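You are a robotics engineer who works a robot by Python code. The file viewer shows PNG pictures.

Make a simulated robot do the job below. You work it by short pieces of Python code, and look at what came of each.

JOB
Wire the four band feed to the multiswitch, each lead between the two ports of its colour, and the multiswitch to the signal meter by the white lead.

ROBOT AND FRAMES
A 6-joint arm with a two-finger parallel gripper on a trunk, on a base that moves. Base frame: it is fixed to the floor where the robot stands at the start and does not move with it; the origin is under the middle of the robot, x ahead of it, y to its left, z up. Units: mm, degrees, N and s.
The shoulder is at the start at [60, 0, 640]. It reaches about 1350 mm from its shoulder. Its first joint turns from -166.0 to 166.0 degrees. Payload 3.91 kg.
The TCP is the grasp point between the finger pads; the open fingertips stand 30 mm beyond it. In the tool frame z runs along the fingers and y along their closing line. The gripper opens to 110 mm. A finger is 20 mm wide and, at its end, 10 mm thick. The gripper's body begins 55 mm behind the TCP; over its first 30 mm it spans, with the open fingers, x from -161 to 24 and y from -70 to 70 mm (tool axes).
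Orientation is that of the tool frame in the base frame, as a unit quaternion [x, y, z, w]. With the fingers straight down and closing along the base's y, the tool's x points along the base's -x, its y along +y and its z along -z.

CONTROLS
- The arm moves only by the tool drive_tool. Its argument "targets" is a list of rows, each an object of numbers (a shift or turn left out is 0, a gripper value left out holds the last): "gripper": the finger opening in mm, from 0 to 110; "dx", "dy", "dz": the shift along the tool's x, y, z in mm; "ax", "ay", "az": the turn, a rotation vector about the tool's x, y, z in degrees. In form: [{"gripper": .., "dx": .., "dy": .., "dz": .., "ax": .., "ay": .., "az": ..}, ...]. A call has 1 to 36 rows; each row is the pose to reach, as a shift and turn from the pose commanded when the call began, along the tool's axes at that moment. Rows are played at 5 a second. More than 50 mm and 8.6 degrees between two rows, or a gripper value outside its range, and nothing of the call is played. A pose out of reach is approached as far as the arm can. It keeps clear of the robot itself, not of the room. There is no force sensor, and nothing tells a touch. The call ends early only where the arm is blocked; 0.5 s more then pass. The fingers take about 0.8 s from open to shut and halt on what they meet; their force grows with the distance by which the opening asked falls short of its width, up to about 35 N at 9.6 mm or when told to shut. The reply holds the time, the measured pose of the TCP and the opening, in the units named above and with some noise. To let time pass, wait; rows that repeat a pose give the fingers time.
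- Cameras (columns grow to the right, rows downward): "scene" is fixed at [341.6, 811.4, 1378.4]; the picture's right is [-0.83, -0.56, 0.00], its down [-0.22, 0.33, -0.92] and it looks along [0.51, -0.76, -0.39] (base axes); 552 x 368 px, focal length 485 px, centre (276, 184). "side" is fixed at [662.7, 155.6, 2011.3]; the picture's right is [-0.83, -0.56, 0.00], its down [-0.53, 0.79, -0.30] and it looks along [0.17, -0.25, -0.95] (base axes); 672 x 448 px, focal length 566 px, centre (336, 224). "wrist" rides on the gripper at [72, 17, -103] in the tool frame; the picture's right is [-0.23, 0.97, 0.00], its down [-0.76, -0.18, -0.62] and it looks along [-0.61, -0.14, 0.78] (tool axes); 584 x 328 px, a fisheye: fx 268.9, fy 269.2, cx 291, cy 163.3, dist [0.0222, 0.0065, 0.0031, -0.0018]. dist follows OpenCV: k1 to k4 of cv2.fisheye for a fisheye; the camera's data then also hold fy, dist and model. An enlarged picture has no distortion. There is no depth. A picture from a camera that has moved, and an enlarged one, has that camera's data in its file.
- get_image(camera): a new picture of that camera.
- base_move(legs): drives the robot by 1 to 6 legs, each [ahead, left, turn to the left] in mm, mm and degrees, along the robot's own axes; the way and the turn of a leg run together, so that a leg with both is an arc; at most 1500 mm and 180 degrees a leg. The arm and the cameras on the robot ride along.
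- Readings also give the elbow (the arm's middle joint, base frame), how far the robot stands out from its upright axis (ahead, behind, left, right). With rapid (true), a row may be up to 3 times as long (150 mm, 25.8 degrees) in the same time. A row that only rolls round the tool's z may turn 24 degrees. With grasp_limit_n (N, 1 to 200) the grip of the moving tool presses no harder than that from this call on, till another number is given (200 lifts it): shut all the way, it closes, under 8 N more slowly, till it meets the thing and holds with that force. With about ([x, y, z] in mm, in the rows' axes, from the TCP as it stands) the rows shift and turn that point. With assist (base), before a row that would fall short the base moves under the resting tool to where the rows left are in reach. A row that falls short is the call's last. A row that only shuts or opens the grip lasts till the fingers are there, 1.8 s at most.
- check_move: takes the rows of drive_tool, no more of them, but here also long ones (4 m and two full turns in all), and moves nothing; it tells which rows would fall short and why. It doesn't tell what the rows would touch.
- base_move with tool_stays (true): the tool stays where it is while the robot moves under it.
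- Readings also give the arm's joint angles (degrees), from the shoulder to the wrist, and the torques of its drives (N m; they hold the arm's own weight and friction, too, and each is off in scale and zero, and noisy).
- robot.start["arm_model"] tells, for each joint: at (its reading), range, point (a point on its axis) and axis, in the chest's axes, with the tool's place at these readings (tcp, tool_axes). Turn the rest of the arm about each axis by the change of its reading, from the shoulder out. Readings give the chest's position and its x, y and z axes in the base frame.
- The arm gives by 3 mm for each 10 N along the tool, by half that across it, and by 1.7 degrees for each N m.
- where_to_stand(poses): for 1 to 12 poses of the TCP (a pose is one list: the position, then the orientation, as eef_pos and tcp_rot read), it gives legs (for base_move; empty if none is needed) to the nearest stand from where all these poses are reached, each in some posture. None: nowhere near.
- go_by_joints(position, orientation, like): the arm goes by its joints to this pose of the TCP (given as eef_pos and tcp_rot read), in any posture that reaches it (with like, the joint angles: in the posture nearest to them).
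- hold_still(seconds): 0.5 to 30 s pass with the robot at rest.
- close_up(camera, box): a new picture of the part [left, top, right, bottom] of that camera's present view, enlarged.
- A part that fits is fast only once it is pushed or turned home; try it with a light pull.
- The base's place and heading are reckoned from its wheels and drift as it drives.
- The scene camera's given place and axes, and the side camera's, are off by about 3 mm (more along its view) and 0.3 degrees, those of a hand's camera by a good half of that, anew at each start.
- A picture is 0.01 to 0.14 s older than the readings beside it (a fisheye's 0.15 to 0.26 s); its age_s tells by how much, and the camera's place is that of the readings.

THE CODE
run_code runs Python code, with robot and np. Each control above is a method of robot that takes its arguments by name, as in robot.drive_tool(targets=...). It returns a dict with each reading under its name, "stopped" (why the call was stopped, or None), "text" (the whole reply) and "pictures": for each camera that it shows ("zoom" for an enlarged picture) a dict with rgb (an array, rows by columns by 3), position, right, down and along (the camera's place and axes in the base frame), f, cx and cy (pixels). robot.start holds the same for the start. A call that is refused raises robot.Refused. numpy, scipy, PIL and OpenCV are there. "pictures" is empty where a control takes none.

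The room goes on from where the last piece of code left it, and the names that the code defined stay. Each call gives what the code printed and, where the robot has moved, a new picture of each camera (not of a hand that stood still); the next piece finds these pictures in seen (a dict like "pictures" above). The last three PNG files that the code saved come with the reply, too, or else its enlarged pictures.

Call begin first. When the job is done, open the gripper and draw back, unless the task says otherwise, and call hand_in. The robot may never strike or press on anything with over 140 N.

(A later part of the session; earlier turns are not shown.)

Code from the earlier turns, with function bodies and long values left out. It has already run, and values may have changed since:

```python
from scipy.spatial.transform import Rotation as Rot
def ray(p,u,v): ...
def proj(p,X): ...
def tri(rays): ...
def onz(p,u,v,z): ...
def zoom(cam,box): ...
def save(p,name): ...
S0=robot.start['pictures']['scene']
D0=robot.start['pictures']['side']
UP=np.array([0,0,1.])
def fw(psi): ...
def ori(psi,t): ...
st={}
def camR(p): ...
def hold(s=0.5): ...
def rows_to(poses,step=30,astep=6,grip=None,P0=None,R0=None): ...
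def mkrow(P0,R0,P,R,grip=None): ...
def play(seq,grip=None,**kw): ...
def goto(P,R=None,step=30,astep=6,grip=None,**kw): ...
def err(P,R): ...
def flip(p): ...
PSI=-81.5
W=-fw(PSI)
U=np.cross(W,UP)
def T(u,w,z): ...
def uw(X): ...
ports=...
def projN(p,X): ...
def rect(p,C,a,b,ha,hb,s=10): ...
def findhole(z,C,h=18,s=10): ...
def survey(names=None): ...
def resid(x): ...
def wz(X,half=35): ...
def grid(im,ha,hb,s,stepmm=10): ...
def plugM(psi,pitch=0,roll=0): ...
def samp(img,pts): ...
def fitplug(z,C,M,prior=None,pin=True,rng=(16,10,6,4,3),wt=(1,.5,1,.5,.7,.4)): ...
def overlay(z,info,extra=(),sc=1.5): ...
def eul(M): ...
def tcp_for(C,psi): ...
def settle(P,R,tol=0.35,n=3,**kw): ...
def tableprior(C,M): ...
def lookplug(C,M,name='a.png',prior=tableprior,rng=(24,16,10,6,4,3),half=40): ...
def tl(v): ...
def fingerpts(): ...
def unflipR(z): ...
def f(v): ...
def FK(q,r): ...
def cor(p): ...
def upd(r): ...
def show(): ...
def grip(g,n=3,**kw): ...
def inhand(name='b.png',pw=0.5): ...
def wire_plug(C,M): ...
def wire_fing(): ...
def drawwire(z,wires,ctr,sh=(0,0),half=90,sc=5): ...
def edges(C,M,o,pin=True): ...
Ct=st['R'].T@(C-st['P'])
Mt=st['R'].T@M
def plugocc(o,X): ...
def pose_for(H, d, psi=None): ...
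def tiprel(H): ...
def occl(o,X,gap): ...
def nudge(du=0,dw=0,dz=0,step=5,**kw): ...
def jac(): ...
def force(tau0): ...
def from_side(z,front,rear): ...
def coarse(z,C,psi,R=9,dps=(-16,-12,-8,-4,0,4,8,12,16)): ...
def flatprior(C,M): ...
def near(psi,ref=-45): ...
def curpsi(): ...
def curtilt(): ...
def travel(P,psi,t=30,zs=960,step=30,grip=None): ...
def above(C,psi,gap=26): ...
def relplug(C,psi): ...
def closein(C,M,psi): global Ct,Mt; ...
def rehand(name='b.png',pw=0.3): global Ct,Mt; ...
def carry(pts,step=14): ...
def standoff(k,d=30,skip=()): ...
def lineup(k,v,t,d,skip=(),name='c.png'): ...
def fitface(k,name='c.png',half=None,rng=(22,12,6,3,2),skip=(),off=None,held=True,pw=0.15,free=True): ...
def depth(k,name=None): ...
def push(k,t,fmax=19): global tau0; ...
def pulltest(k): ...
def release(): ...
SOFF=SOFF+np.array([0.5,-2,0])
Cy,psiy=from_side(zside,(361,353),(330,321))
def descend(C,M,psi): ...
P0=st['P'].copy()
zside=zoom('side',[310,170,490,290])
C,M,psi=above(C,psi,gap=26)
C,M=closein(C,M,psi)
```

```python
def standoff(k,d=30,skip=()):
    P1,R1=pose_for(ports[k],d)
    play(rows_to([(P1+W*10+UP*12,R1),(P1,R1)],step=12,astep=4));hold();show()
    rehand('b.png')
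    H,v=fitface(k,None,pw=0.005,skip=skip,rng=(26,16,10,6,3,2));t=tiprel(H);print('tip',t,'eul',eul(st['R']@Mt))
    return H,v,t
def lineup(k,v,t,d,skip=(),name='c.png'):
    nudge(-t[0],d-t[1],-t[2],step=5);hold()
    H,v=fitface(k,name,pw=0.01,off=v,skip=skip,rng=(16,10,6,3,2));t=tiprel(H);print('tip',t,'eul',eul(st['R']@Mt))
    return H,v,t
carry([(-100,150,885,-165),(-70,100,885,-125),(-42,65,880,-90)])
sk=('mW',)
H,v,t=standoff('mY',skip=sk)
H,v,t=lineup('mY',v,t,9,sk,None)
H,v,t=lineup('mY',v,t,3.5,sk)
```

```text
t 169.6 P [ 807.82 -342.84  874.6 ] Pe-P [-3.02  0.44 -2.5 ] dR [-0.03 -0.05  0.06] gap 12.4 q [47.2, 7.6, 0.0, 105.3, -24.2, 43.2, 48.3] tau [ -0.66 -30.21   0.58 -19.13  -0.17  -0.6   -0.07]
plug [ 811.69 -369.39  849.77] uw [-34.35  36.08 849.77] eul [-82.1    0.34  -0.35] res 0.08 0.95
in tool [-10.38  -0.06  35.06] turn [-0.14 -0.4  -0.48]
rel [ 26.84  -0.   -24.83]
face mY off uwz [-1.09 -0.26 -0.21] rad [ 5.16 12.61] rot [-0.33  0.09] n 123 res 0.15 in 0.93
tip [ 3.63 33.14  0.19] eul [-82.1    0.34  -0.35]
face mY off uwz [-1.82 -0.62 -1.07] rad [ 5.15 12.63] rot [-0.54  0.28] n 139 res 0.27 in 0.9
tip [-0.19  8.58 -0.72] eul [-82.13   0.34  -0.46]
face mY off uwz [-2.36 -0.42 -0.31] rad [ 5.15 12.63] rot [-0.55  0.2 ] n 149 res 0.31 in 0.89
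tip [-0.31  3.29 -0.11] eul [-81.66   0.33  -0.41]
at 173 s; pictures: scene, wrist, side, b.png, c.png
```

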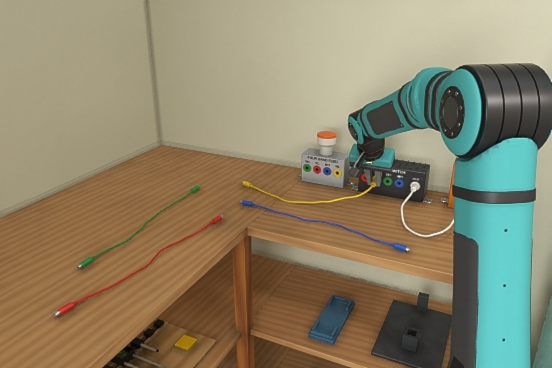

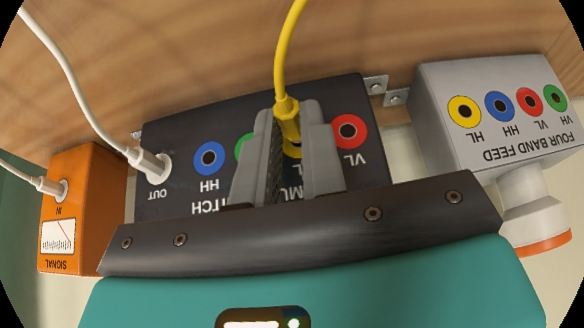

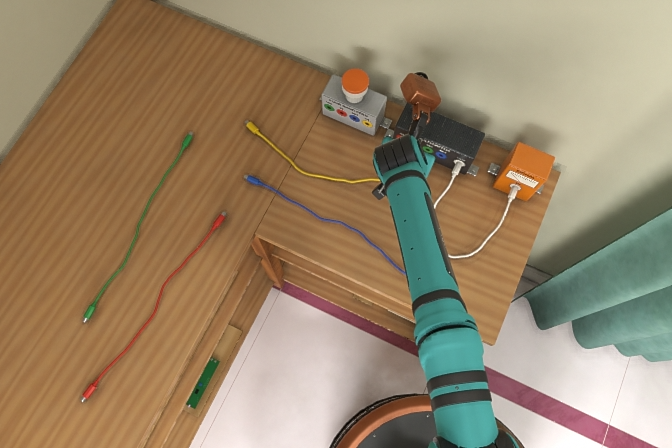

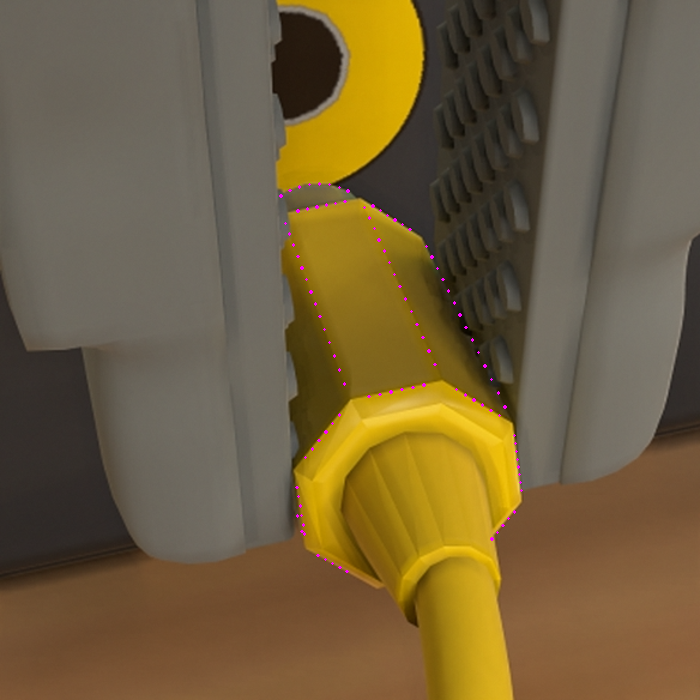

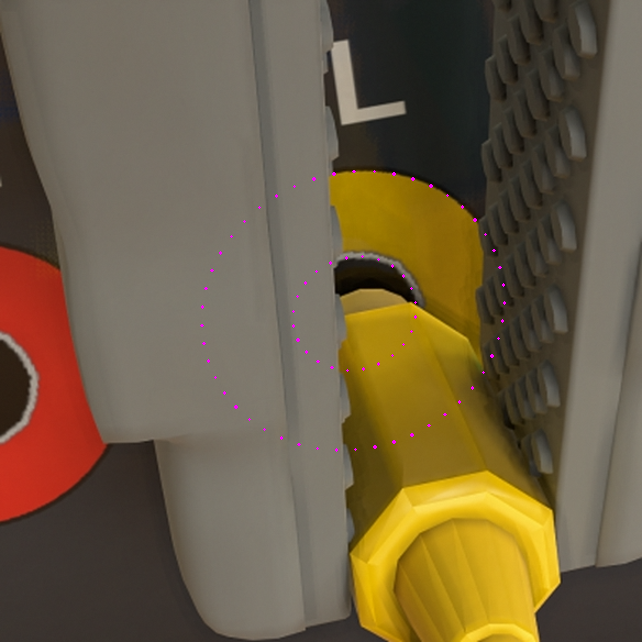

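```python
def finish(k,t):
    d=push(k,t)
    if d>8.4 and pulltest(k)>8.3:
        release();return True
    print('NOT SEATED');return False
if finish('mY',t):
    travel(T(-100,170,1000),PSI,zs=1000);hold()
    zside=zoom('side',[220,90,400,210]);save(zside,'a.png')
```

```text
d 0.65 [-0.16 -1.48 -0.65] [-39.13  30.42 872.2 ]
d 1.85 [-0.03 -2.34 -1.38] [-39.5   28.65 872.4 ]
d 2.9 [-0.78 -4.7  -3.03] [-40.54  27.09 873.1 ]
d 4.65 [ 0.28 -9.01 -0.98] [-39.93  25.78 872.4 ]
d 7.45 [ 0.86 -7.62 -1.08] [-39.23  23.66 873.4 ]
d 8.0 [ 1.6  -8.86 -2.12] [-39.36  21.45 873.8 ]
d 9.35 [  2.03 -13.3   -0.25] [-39.29  21.24 874.  ]
d 9.4 [  1.85 -17.64   0.56] [-39.21  21.13 874.1 ]
d 9.5 [  3.62 -22.07   1.2 ] [-39.22  21.03 874.2 ]
plug [ 813.4  -409.97  848.85] uw [-38.66  -4.3  848.85] eul [-81.92  -1.08  -0.36] res 0.06 0.88
in tool [-10.11  -0.06  34.77] turn [0.26 0.25 0.01]
rel [ 25.94  -0.08 -25.25]
depth 9.4
pull 4 9.5 [  1.03 -13.13   2.38] [-39.21  21.13 874.2 ]
pull 6 9.45 [-0.21 -9.51  1.71] [-39.29  21.24 874.1 ]
pull 7 9.45 [-2.11 -4.79 -0.64] [-39.47  21.37 873.9 ]
pull 8 9.35 [-0.8  -4.17  1.23] [-39.46  21.47 873.8 ]
pull 9 9.4 [-0.94 -1.07 -1.14] [-39.46  21.47 873.8 ]
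pull 10 9.3 [-1.51  4.47 -2.  ] [-39.51  21.78 873.5 ]
re 9.1 [ 0.23 -5.31 -1.04]
at 187 s; pictures: scene, wrist, side, c.png, a.png
```

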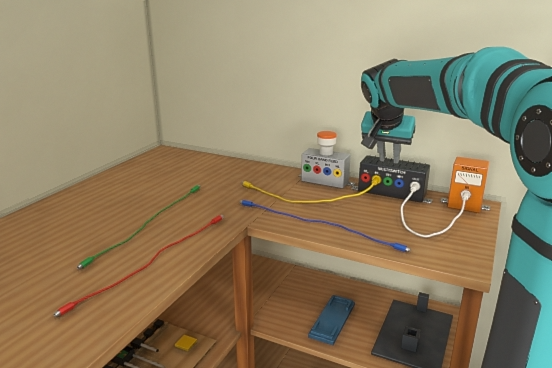

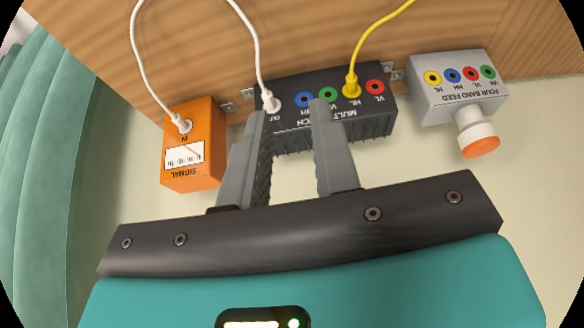

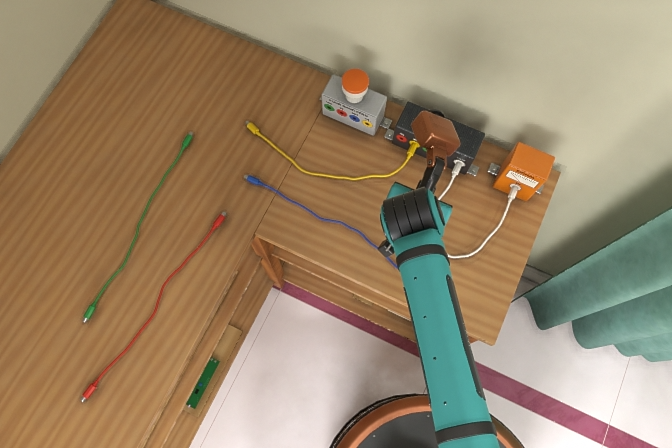

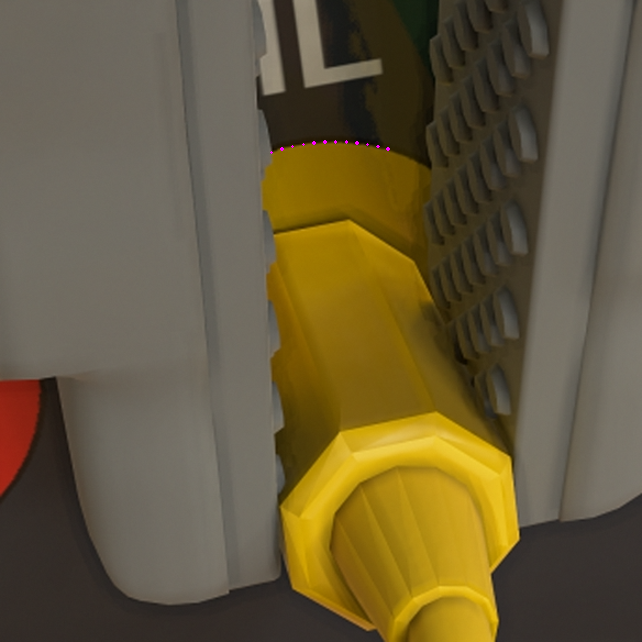

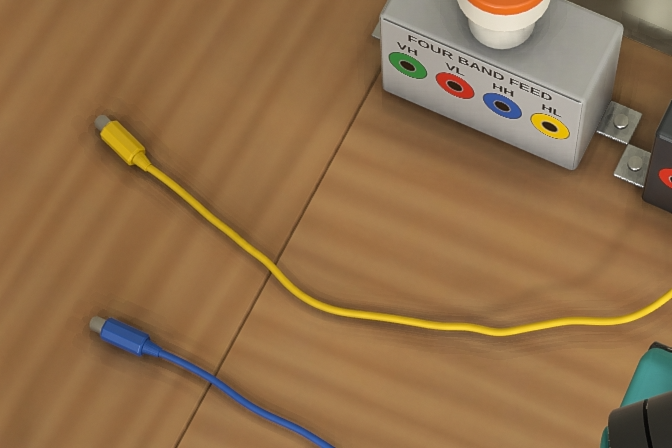

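```python
C,psi=from_side(zside,(108,127),(138,160));print(uw(C),psi)
C,M,psi=above(C,psi,gap=28)
C,M=descend(C,M,psi)
C,M=closein(C,M,psi)
```

```text
[334.54  95.25 809.3 ] -15.168233293793907
t 192.5 P [1132.99 -252.19  872.82] Pe-P [-1.49  1.59 -1.02] dR [ 0.18  0.14 -0.02] gap 28.5 q [33.9, 23.7, 0.0, 82.7, 13.6, 45.8, -26.0] tau [ -0.55 -44.59   0.35 -19.73   0.45  -0.67  -0.04]
plug [1168.81 -261.29  808.69] uw [334.82  90.21 808.69] eul [-12.29  -0.35   0.04] res 0.03 0.88
plug [1167.72 -259.61  809.3 ] uw [334.    92.03 809.3 ] eul [-12.31  -0.45   0.14] res 0.06 0.89
rel [ 25.88  -3.11 -36.19]
plug [1169.16 -260.64  808.87] uw [335.26  90.8  808.87] eul [-12.24  -0.38  -0.14] res 0.03 0.91
rel [ 23.99  -0.36 -27.22]
plug [1170.65 -259.51  807.96] uw [336.9   91.7  807.96] eul [-9.7  -1.03  1.89] res 0.85 0.69
rel [ 27.62  -0.21 -26.79]
plug [1169.92 -261.38  808.78] uw [335.9   89.96 808.78] eul [-12.26  -0.4   -0.09] res 0.1 0.87
rel [ 25.5    0.6  -24.75]
t 200.8 P [1145.67 -257.69  884.42] Pe-P [-2.57  1.29 -1.12] dR [0.11 0.03 0.08] gap 12.6 q [34.1, 25.0, 0.0, 79.4, 14.9, 48.3, -29.6] tau [ -0.52 -46.18   0.57 -19.45   0.52  -0.75  -0.08]
plug [1169.52 -263.02  860.31] uw [335.27  88.39 860.31] eul [-13.05  -0.66   1.02] res 0.17 0.89
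in tool [-9.1  -0.07 33.1 ] turn [ 1.11  0.53 -0.66]
rel [ 24.43  -0.07 -24.11]
at 201 s; pictures: scene, wrist, side, a.png, b.png
```

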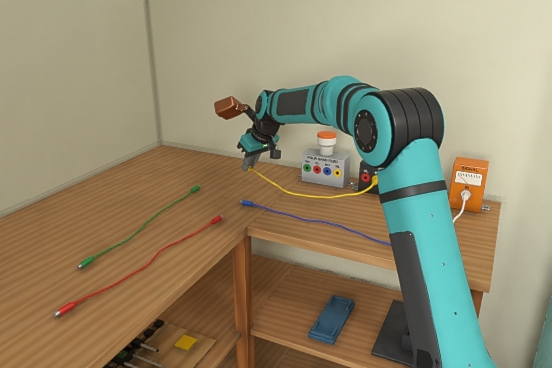

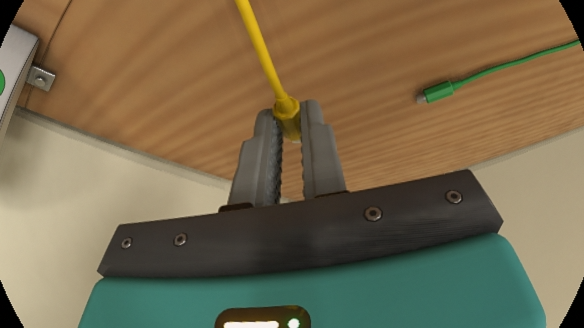

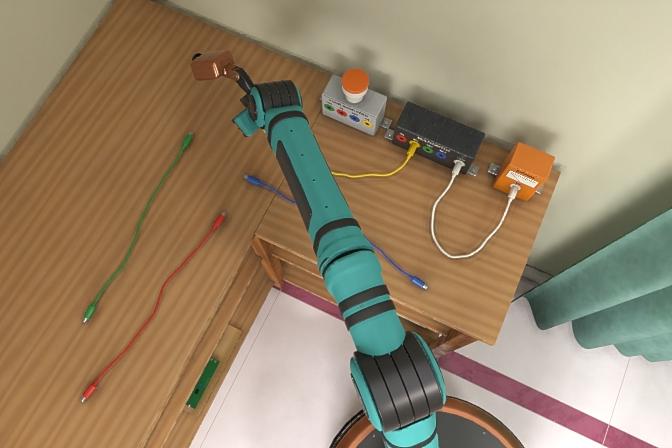

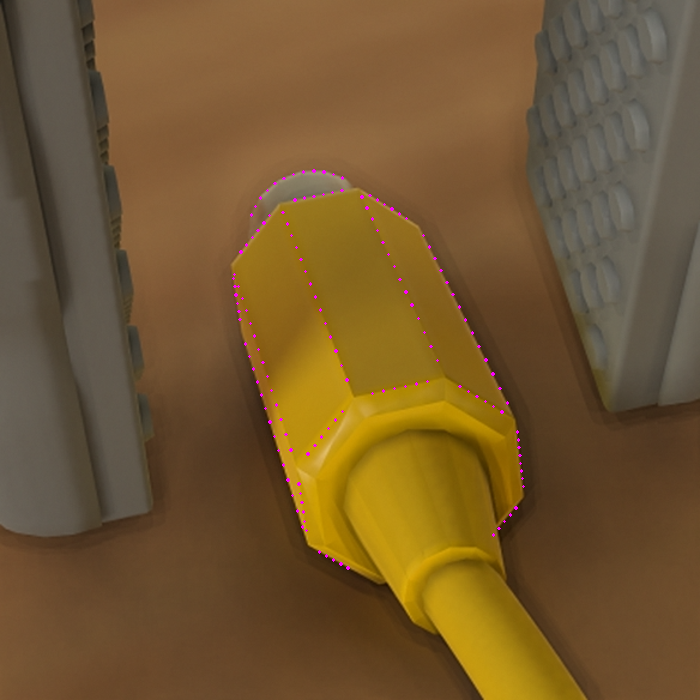

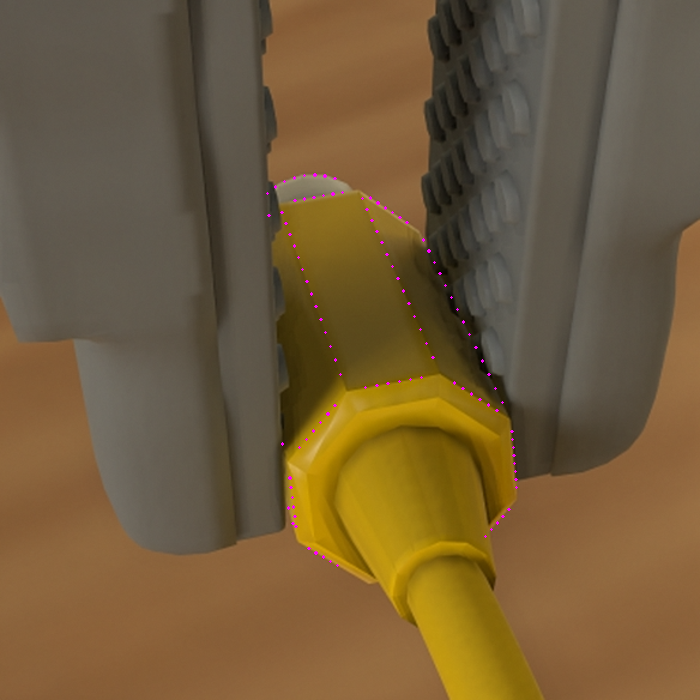

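```python
print('horn',uw(tri([ray(S0,327,135),ray(D0,355.5,80)])[0]))
carry([(270,90,880,-30),(180,80,885,-55),(100,65,880,-78)])
sk=()
H,v,t=standoff('fY',skip=sk)
H,v,t=lineup('fY',v,t,9,sk,None)
H,v,t=lineup('fY',v,t,3.5,sk)
```

```text
horn [134.1  -34.57 948.16]
t 206.9 P [ 920.37 -330.3   873.22] Pe-P [-1.47  0.6  -1.72] dR [ 0.06 -0.2   0.12] gap 12.6 q [40.0, 14.2, 0.0, 96.7, -26.1, 47.7, 54.4] tau [ -0.58 -36.12   0.36 -19.3   -0.21  -0.5   -0.11]
plug [ 924.39 -354.69  849.25] uw [ 79.29  33.97 849.25] eul [-80.87  -0.09   1.  ] res 0.05 0.93
in tool [-9.09  0.07 33.21] turn [-0.06 -0.    0.57]
rel [ 24.72   0.08 -23.97]
face fY off uwz [-1.9  -1.98 -0.85] rad [ 5.16 12.6 ] rot [-0.27  0.12] n 214 res 0.28 in 0.9
tip [ 1.29 32.75 -0.23] eul [-80.87  -0.09   1.  ]
face fY off uwz [-0.79 -2.56 -1.15] rad [ 5.16 12.61] rot [-0.23  0.06] n 212 res 0.35 in 0.89
tip [0.39 9.99 0.37] eul [-80.89   0.03   1.06]
face fY off uwz [-2.02 -2.08 -1.55] rad [ 5.16 12.62] rot [-0.3   0.15] n 211 res 0.28 in 0.87
tip [-0.31  3.44 -0.04] eul [-80.88  -0.13   0.98]
at 210 s; pictures: scene, wrist, side, b.png, c.png
```

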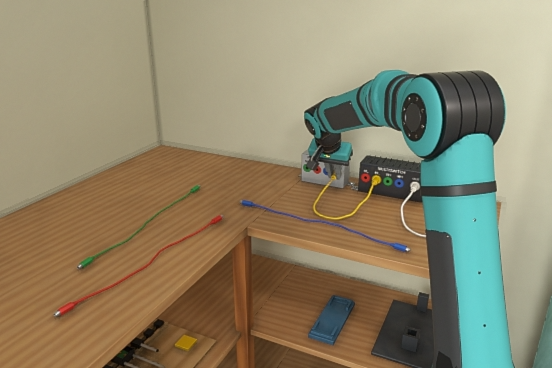

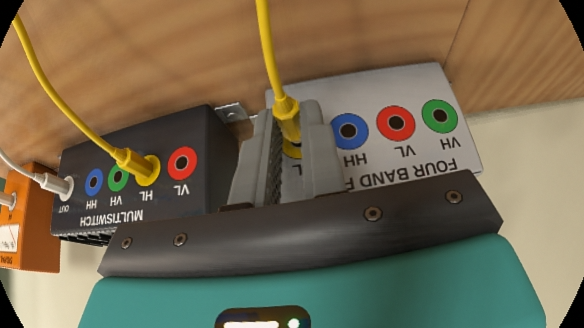

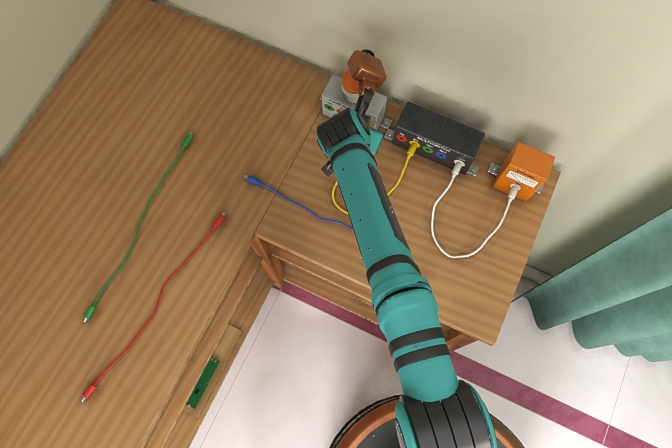

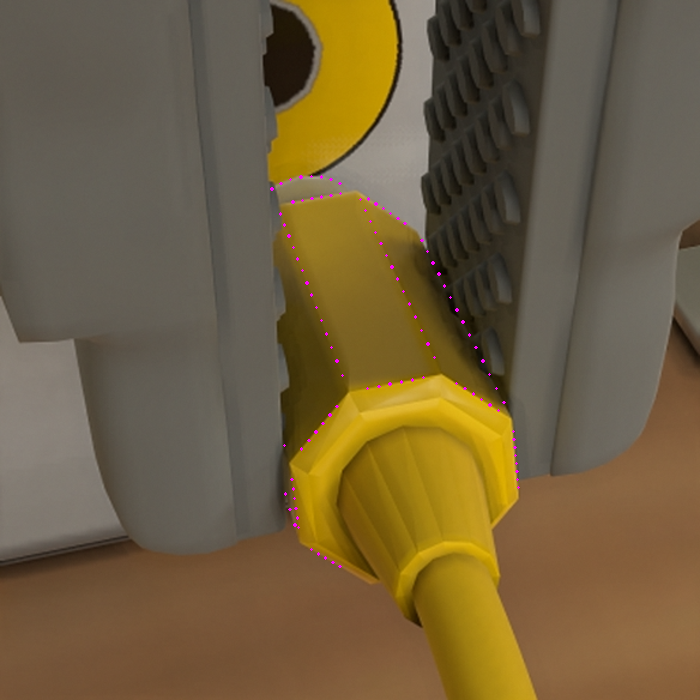

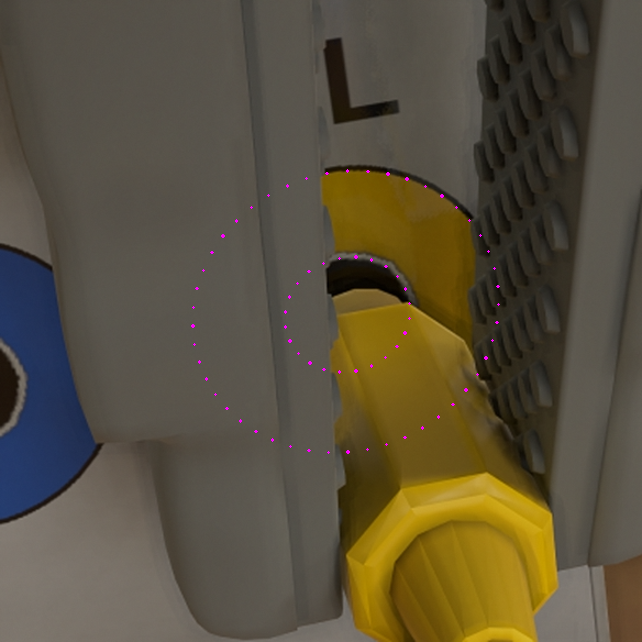

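```python
if finish('fY',t):
    travel(T(-280,170,1000),-120,zs=1000);hold()
    zside=zoom('side',[290,150,500,310]);save(zside,'a.png')
```

```text
d 1.1 [ 0.8  -2.49 -0.55] [ 76.42  25.59 872.6 ]
d 2.1 [-0.7  -4.65 -1.09] [ 76.18  25.32 871.8 ]
d 3.45 [ 0.86 -7.25 -0.82] [ 77.66  23.07 872.  ]
d 5.25 [  1.57 -10.12  -0.44] [ 77.65  22.98 871.4 ]
d 7.3 [ 1.2  -7.7  -0.57] [ 77.25  21.01 871.6 ]
d 8.65 [ 2.4  -9.06  0.51] [ 76.32  18.12 872.2 ]
d 9.35 [  2.55 -11.49  -1.27] [ 76.32  18.12 872.2 ]
d 9.35 [  3.97 -18.13  -0.26] [ 76.4   18.01 872.4 ]
d 9.4 [  3.45 -22.5    0.38] [ 76.47  17.79 872.5 ]
plug [ 929.45 -393.91  848.9 ] uw [ 78.48  -5.58 848.9 ] eul [-81.33  -1.41   0.91] res 0.07 0.89
in tool [-9.07  0.02 33.26] turn [ 0.06  0.23 -0.11]
rel [ 24.27  -0.01 -24.49]
depth 9.3
pull 4 9.4 [  2.28 -15.3   -0.54] [ 76.39  17.91 872.4 ]
pull 6 9.4 [  2.05 -11.82   0.31] [ 76.39  17.91 872.3 ]
pull 7 9.4 [ 1.92 -7.98  0.49] [ 76.4   18.01 872.3 ]
pull 8 9.3 [ 1.21 -4.76 -0.33] [ 76.32  18.12 872.2 ]
pull 9 9.3 [ 1.01 -0.77 -0.71] [ 76.33  18.22 872.1 ]
pull 10 9.2 [-0.93  4.14 -3.96] [ 76.26  18.43 871.8 ]
re 9.15 [ 2.   -9.13 -2.38]
at 227 s; pictures: scene, wrist, side, c.png, a.png
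```

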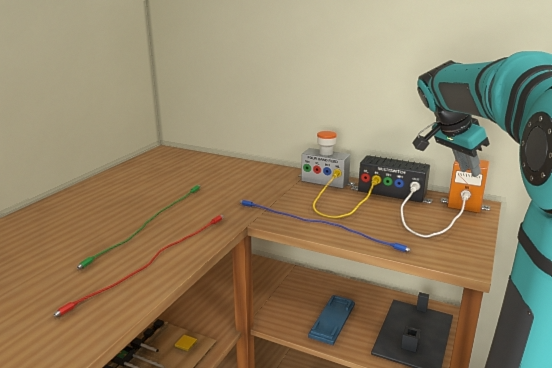

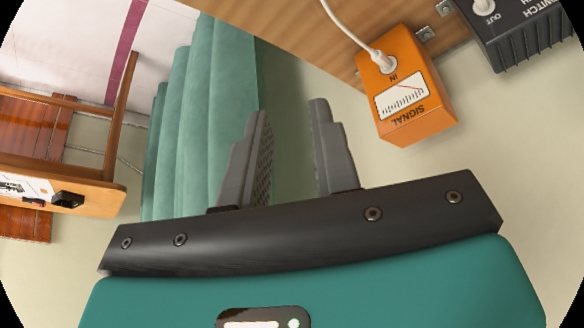

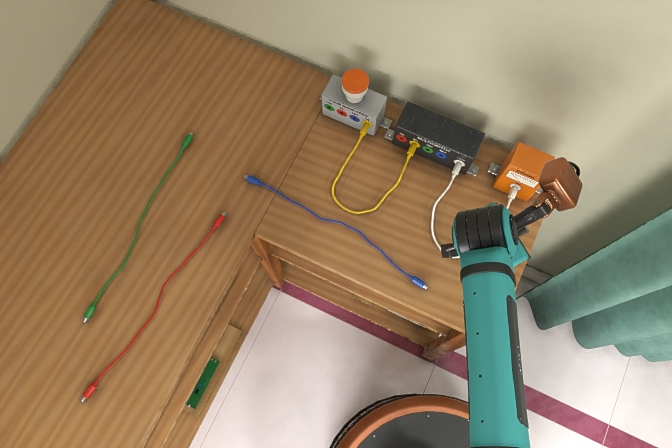

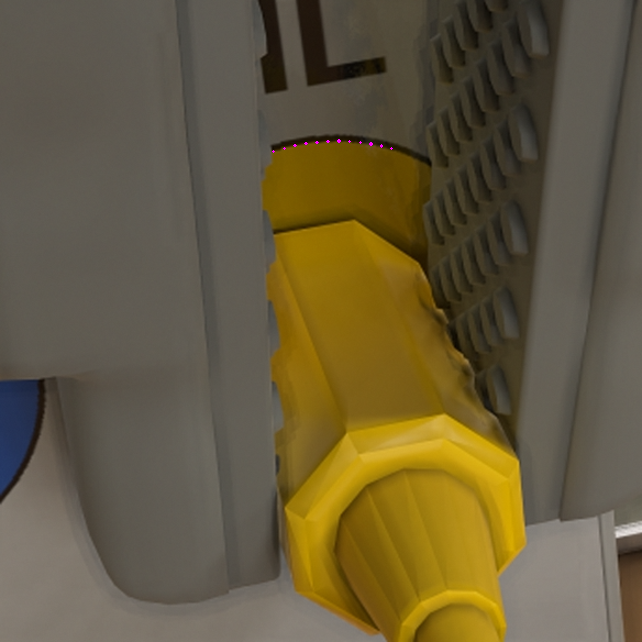

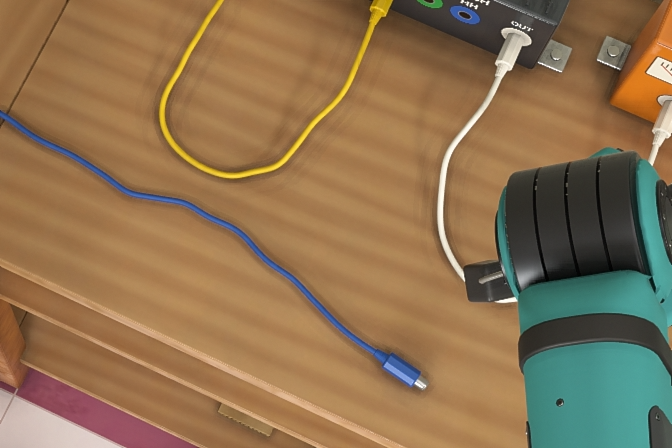

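```python
C,psi=from_side(zside,(416,378),(387,359));print(uw(C),psi)
C,M,psi=above(C,psi,gap=28)
C,M=descend(C,M,psi)
C,M=closein(C,M,psi)
```

```text
[-183.64  272.16  809.3 ] 179.53696550685783
t 231.3 P [ 665.97 -158.19  874.39] Pe-P [-0.27 -0.11 -0.39] dR [-0.06 -0.21 -0.1 ] gap 28.6 q [43.5, 0.6, 0.0, 113.2, -20.1, 88.5, 140.4] tau [ -0.34 -23.01   0.65 -17.78  -0.24   0.46  -0.09]
plug [ 632.77 -157.73  808.64] uw [-180.03  271.86  808.64] eul [177.76  -0.93  -1.28] res 0.5 0.9
plug [ 631.75 -156.43  809.43] uw [-180.84  273.3   809.43] eul [177.92  -0.37   0.04] res 0.3 0.89
rel [ 25.43  -1.18 -37.43]
plug [ 631.68 -156.52  808.75] uw [-180.93  273.22  808.75] eul [178.07  -0.31   0.17] res 0.42 0.8
rel [ 25.33   0.66 -26.43]
plug [ 632.02 -156.04  806.46] uw [-180.52  273.64  806.46] eul [178.11  -0.34  -0.25] res 0.33 0.84
rel [ 25.31   0.54 -26.39]
plug [ 634.34 -158.23  809.2 ] uw [-178.55  271.14  809.2 ] eul [-179.29    1.02   -1.36] res 1.15 0.62
rel [ 23.65   0.78 -24.06]
plug [ 633.01 -157.42  809.68] uw [-179.75  272.13  809.68] eul [177.56   1.17  -0.24] res 0.73 0.71
rel [ 25.63  -1.16 -23.52]
t 240.2 P [ 660.37 -159.14  886.84] Pe-P [-1.07 -0.26 -1.94] dR [-0.27 -0.19  0.07] gap 12.5 q [44.1, 0.4, 0.0, 112.2, -19.8, 90.4, 141.5] tau [ -0.49 -22.75   0.11 -17.5   -0.32   0.45  -0.07]
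plug [ 631.06 -157.89  862.84] uw [-181.74  271.96  862.84] eul [178.19   2.12   5.02] res 0.5 0.81
in tool [-13.18  -0.01  35.53] turn [ 4.78 -1.95  0.41]
rel [ 29.33  -0.05 -24.  ]
at 240 s; pictures: scene, wrist, side, a.png, b.png
```

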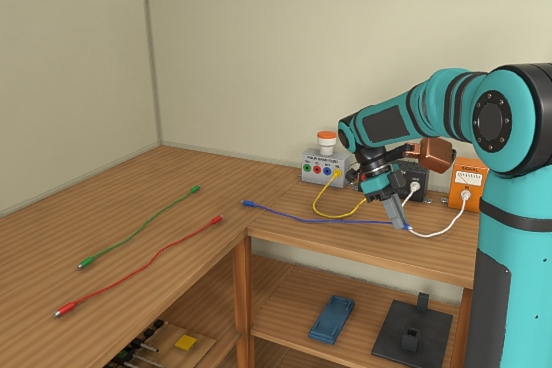

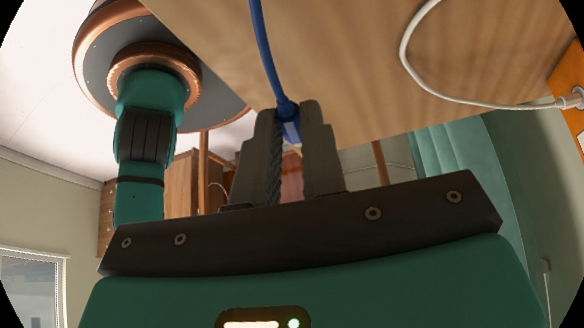

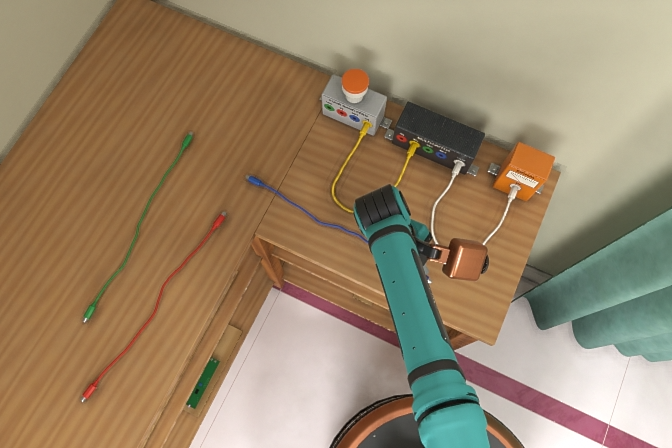

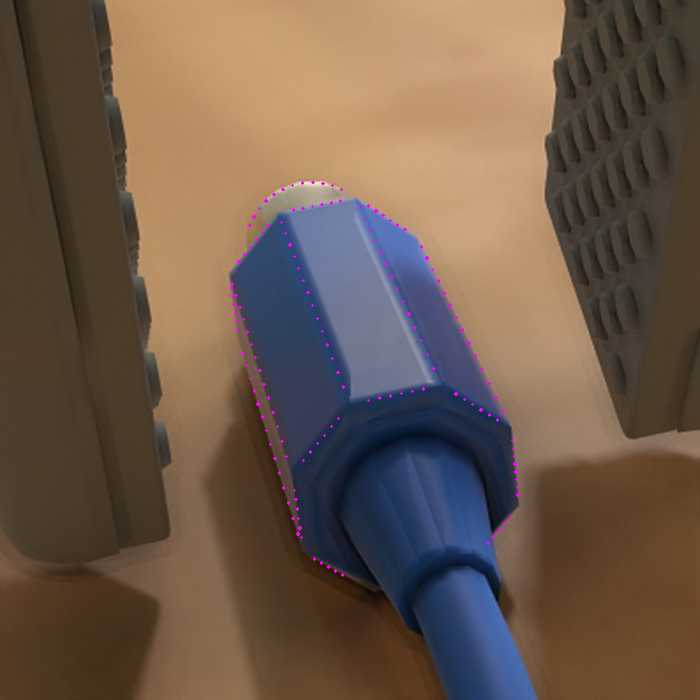

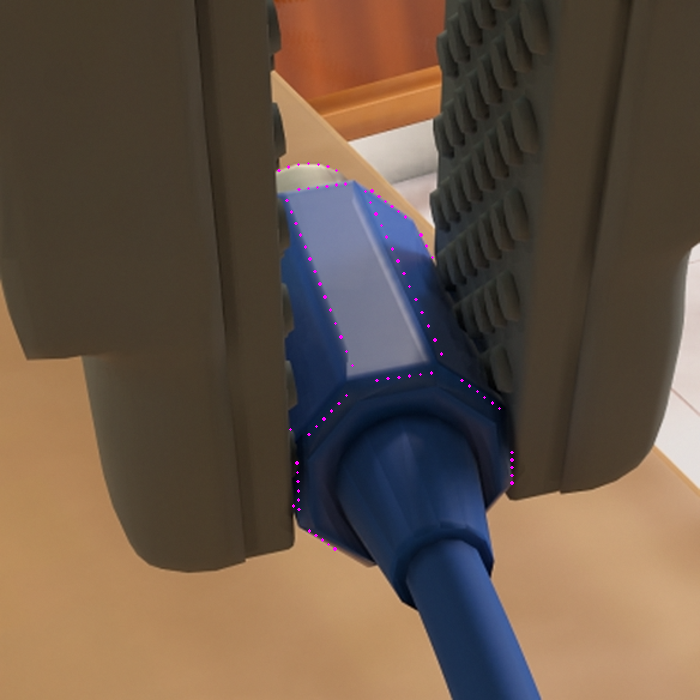

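```python
MT0=ori(0,30).T
def inhand(name='b.png',pw=0.5):
    C0=st['P']+st['R']@Ct;M0=st['R']@MT0
    def pr(C,M): return [(st['R'].T@(C-st['P']))[1]*2,*(np.degrees(Rot.from_matrix(M0.T@M).as_rotvec())*[1.0,pw,0.5]),*((C-C0)*0.02)]
    C,M=lookplug(C0,st['R']@Mt,name,pr,rng=(12,8,5,4,3,3))
    print('in tool',st['R'].T@(C-st['P']),'turn',np.degrees(Rot.from_matrix(M0.T@M).as_rotvec()))
    return C,M
Mt=MT0.copy();Ct=np.array([-11.6,0,33.8])
carry([(-160,255,940,-175),(-125,170,950,-140),(-103,100,930,-100),(-101,65,885,-83)])
sk=('mW','mY')
H,v,t=standoff('mB',skip=sk)
```

```text
t 248.6 P [ 745.17 -353.92  871.69] Pe-P [-1.17  1.02 -0.49] dR [ 0.04 -0.14 -0.1 ] gap 12.5 q [52.4, 4.9, 0.0, 108.5, -20.5, 41.5, 40.7] tau [ -0.58 -28.08   0.44 -18.98  -0.1   -0.66  -0.05]
plug [ 749.39 -382.28  847.56] uw [-97.88  32.54 847.56] eul [-81.62   0.74   0.64] res 0.35 0.88
in tool [-12.95  -0.16  35.17] turn [ 0.64 -1.04 -0.39]
rel [ 28.67  -0.16 -24.14]
face mB off uwz [-1.18 -0.39 -1.11] rad [ 5.17 12.61] rot [-0.41  0.16] n 133 res 0.15 in 0.92
tip [ 4.28 29.73 -0.8 ] eul [-81.62   0.74   0.64]
at 249 s; pictures: scene, wrist, side, b.png
```

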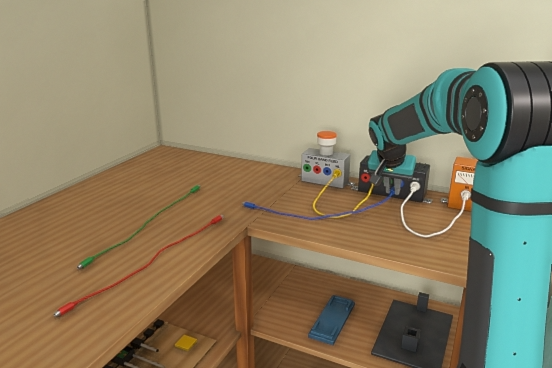

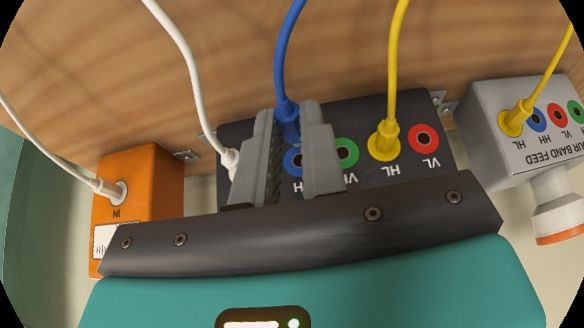

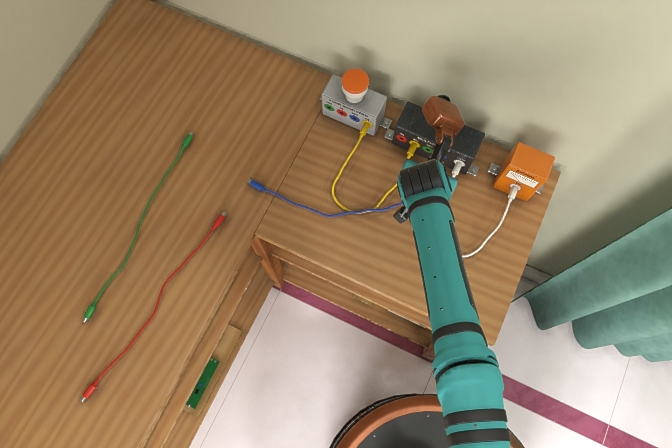

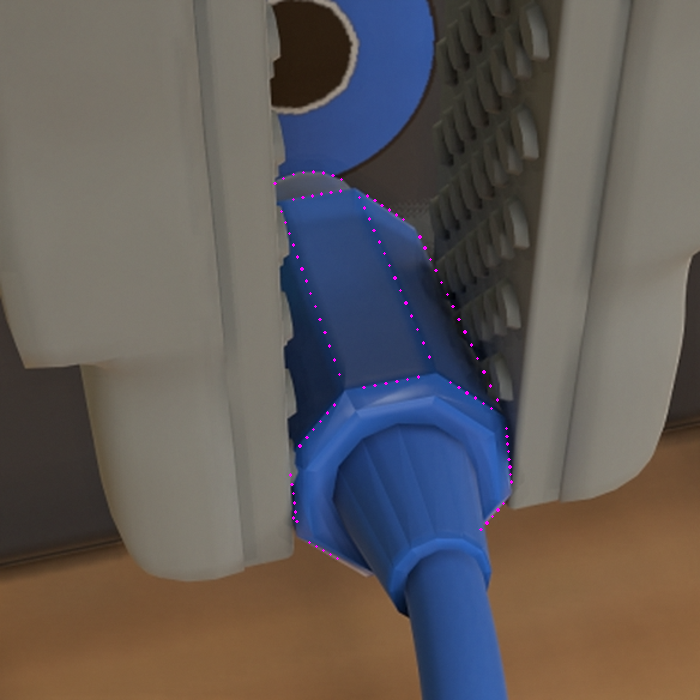

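```python
def approach(k,v,t,sk):
    H,v,t=lineup(k,v,t,9,sk,None)
    H,v,t=lineup(k,v,t,3.5,sk,'b.png')
    if max(abs(t[0]),abs(t[2]))>1.0: H,v,t=lineup(k,v,t,3.5,sk,'b.png')
    assert max(abs(t[0]),abs(t[2]))<1.6 and 1<t[1]<6
    return t
t=approach('mB',v,t,sk)
if finish('mB',t):
    travel(T(-200,170,1000),PSI,zs=1000);hold()
    zside=zoom('side',[200,110,440,270]);save(zside,'a.png')
```

```text
face mB off uwz [-1.74 -1.09  0.16] rad [ 5.15 12.61] rot [-0.4   0.01] n 139 res 0.26 in 0.88
tip [-0.29  8.26 -0.21] eul [-81.65   0.88   0.68]
face mB off uwz [-1.58  0.05 -0.8 ] rad [ 5.14 12.61] rot [-0.4   0.12] n 138 res 0.25 in 0.84
tip [-0.09  3.59 -0.07] eul [-81.59   0.83   0.63]
d 1.65 [ 1.99 -2.1  -0.77] [-103.38   30.82  872.1 ]
d 1.95 [ 1.14 -4.68 -1.25] [-103.2    30.69  871.4 ]
d 3.05 [ 2.26 -6.26 -0.54] [-102.51   27.86  871.2 ]
d 4.65 [ 2.5  -8.6   0.07] [-103.22   27.86  872.2 ]
d 6.05 [ 1.49 -8.07  0.28] [-103.2    25.23  872.5 ]
d 8.25 [ 1.69 -7.73  1.02] [-103.86   24.92  872.3 ]
d 9.1 [  3.32 -11.48   1.25] [-103.65   23.58  871.2 ]
d 9.4 [  3.69 -16.49   2.04] [-103.58   23.37  871.4 ]
d 9.6 [  3.35 -22.74   2.65] [-103.6    23.27  871.6 ]
plug [ 749.32 -419.26  850.36] uw [-103.41   -4.02  850.36] eul [-81.96  -0.93   0.41] res 0.4 0.88
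in tool [-12.13  -0.09  34.23] turn [ 0.7  -0.41 -0.47]
rel [ 27.06  -0.17 -24.22]
depth 9.35
pull 4 9.35 [  1.67 -15.65   1.83] [-103.7    23.28  871.5 ]
pull 6 9.3 [ 1.23 -9.2   1.52] [-103.68   23.38  871.3 ]
pull 7 9.25 [ 0.72 -7.97  1.35] [-103.77   23.5   871.3 ]
pull 8 9.3 [-2.48 -3.04  0.72] [-103.95   23.62  871.2 ]
pull 9 9.3 [-1.1   2.03  0.21] [-104.02   23.84  870.9 ]
re 9.1 [-1.75 -9.48  0.71]
at 266 s; pictures: scene, wrist, side, b.png, c.png, a.png
```

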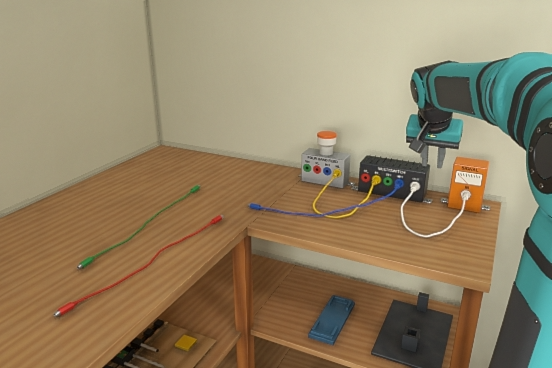

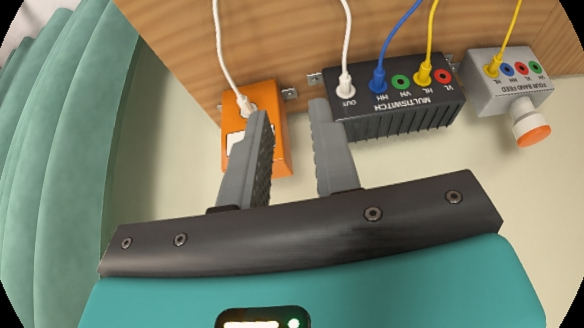

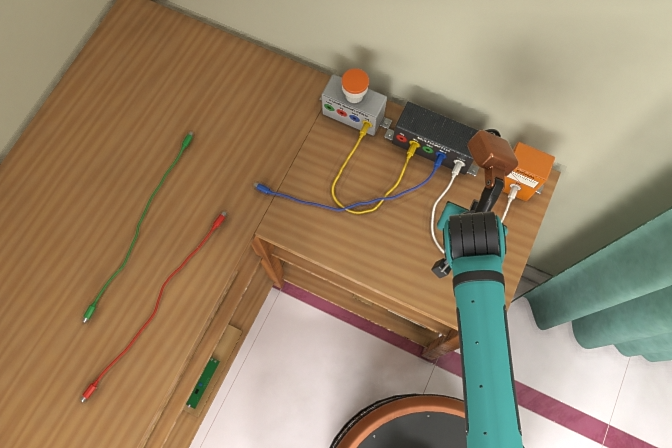

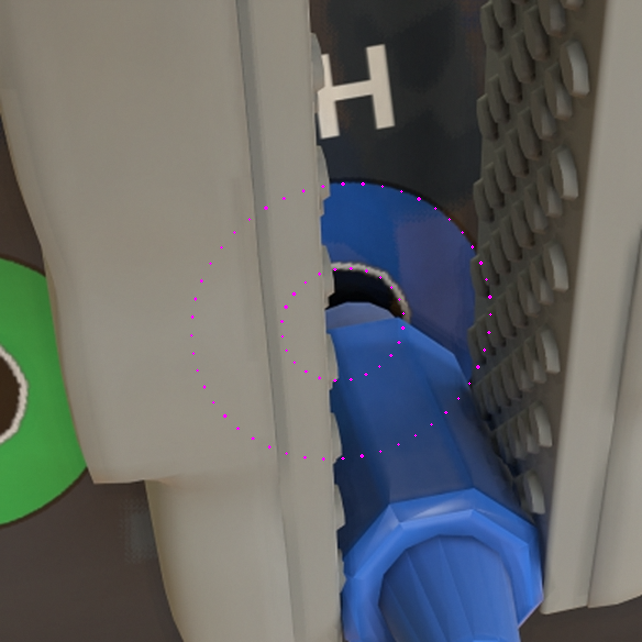

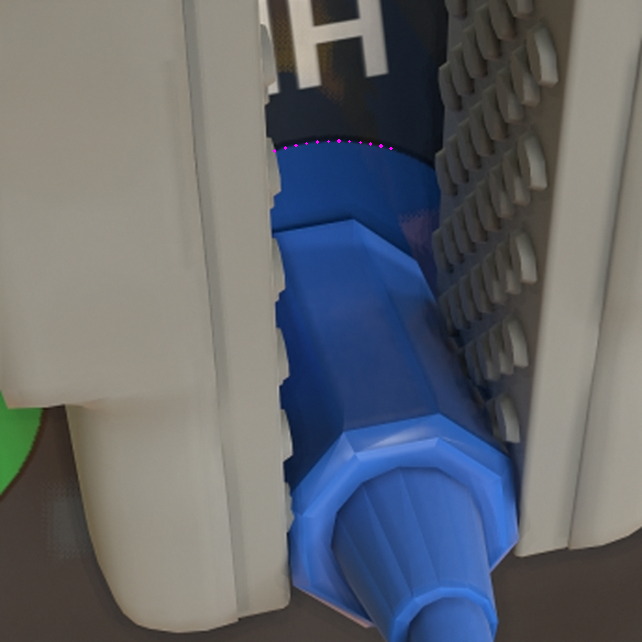

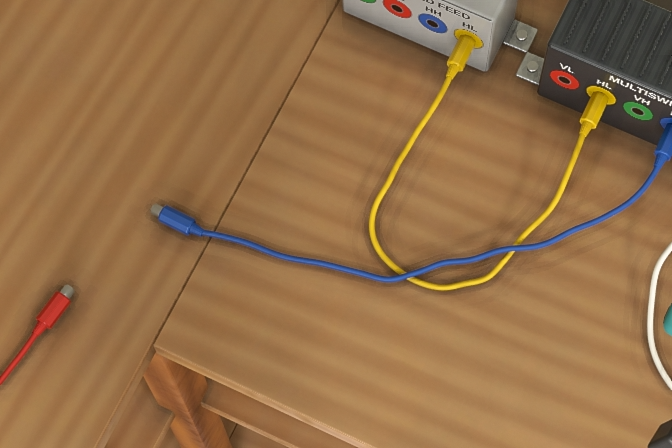

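```python
C,psi=from_side(zside,(162,214),(192,227));print(uw(C),psi)
C,M,psi=above(C,psi,gap=28)
C,M=descend(C,M,psi)
C,M=closein(C,M,psi)
assert 11.5<st['gap']<14
carry([(215,185,890,-15),(165,115,900,-50),(118,65,885,-78)])
sk=('fY',)
H,v,t=standoff('fB',skip=sk)
```

```text
[243.5  224.52 809.3 ] 9.488817132929455
t 271.4 P [1022.35 -146.86  870.06] Pe-P [-0.15 -0.74 -0.36] dR [ 0.13  0.16 -0.01] gap 28.7 q [35.2, 11.9, 0.0, 100.0, 28.0, 49.2, -60.3] tau [ -0.61 -33.98   0.42 -19.02   0.66  -0.46  -0.04]
plug [1059.35 -145.24  809.  ] uw [243.72 221.17 809.  ] eul [ 6.02 -1.1   0.36] res 0.51 0.73
plug [1059.73 -146.35  809.59] uw [243.93 220.01 809.59] eul [ 6.07 -0.45  0.31] res 0.33 0.85
rel [ 27.12   0.47 -38.47]
plug [1059.32 -146.17  808.06] uw [243.55 220.25 808.06] eul [ 5.94 -0.66 -0.01] res 0.51 0.78
rel [ 26.02  -1.69 -27.12]
plug [1061.07 -146.74  807.35] uw [245.19 219.42 807.35] eul [ 5.84 -0.67  0.14] res 0.48 0.76
rel [ 25.24  -0.8  -26.47]
plug [1059.41 -146.9   808.3 ] uw [243.53 219.52 808.3 ] eul [ 5.98 -0.57  0.37] res 0.52 0.76
rel [ 25.25   0.33 -25.42]
plug [1059.94 -146.73  807.82] uw [244.08 219.6  807.82] eul [ 5.48 -0.69  0.28] res 0.5 0.77
rel [ 25.5    0.49 -24.16]
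t 280.3 P [1034.87 -148.98  884.05] Pe-P [-2.67  0.08 -0.25] dR [ 0.13  0.07 -0.09] gap 12.6 q [34.2, 12.1, 0.0, 97.9, 25.5, 49.2, -53.9] tau [ -0.6  -34.02   0.25 -19.02   0.72  -0.53  -0.09]
plug [1059.65 -146.34  860.13] uw [243.85 220.03 860.13] eul [ 5.59 -1.3   0.08] res 0.46 0.72
in tool [-9.68  0.15 33.16] turn [ 0.06  1.19 -0.12]
rel [ 24.92   0.16 -23.92]
t 287.0 P [ 953.14 -323.64  872.18] Pe-P [-0.04  0.24 -0.88] dR [ 0.12 -0.05  0.01] gap 12.6 q [37.7, 16.1, 0.0, 94.2, -28.1, 49.2, 58.3] tau [ -0.31 -38.03   0.22 -19.46  -0.24  -0.51  -0.08]
plug [ 957.08 -348.97  848.8 ] uw [112.45  34.79 848.8 ] eul [-81.31   0.23   0.11] res 0.52 0.64
in tool [-9.72  0.27 33.31] turn [0.14 1.15 0.43]
rel [ 25.64   0.26 -23.38]
face fB off uwz [-2.23 -2.   -1.65] rad [ 5.15 12.59] rot [ 0.06 -0.06] n 142 res 0.26 in 0.93
tip [ 2.71 33.59  0.04] eul [-81.31   0.23   0.11]
at 287 s; pictures: scene, wrist, side, a.png, b.png
```

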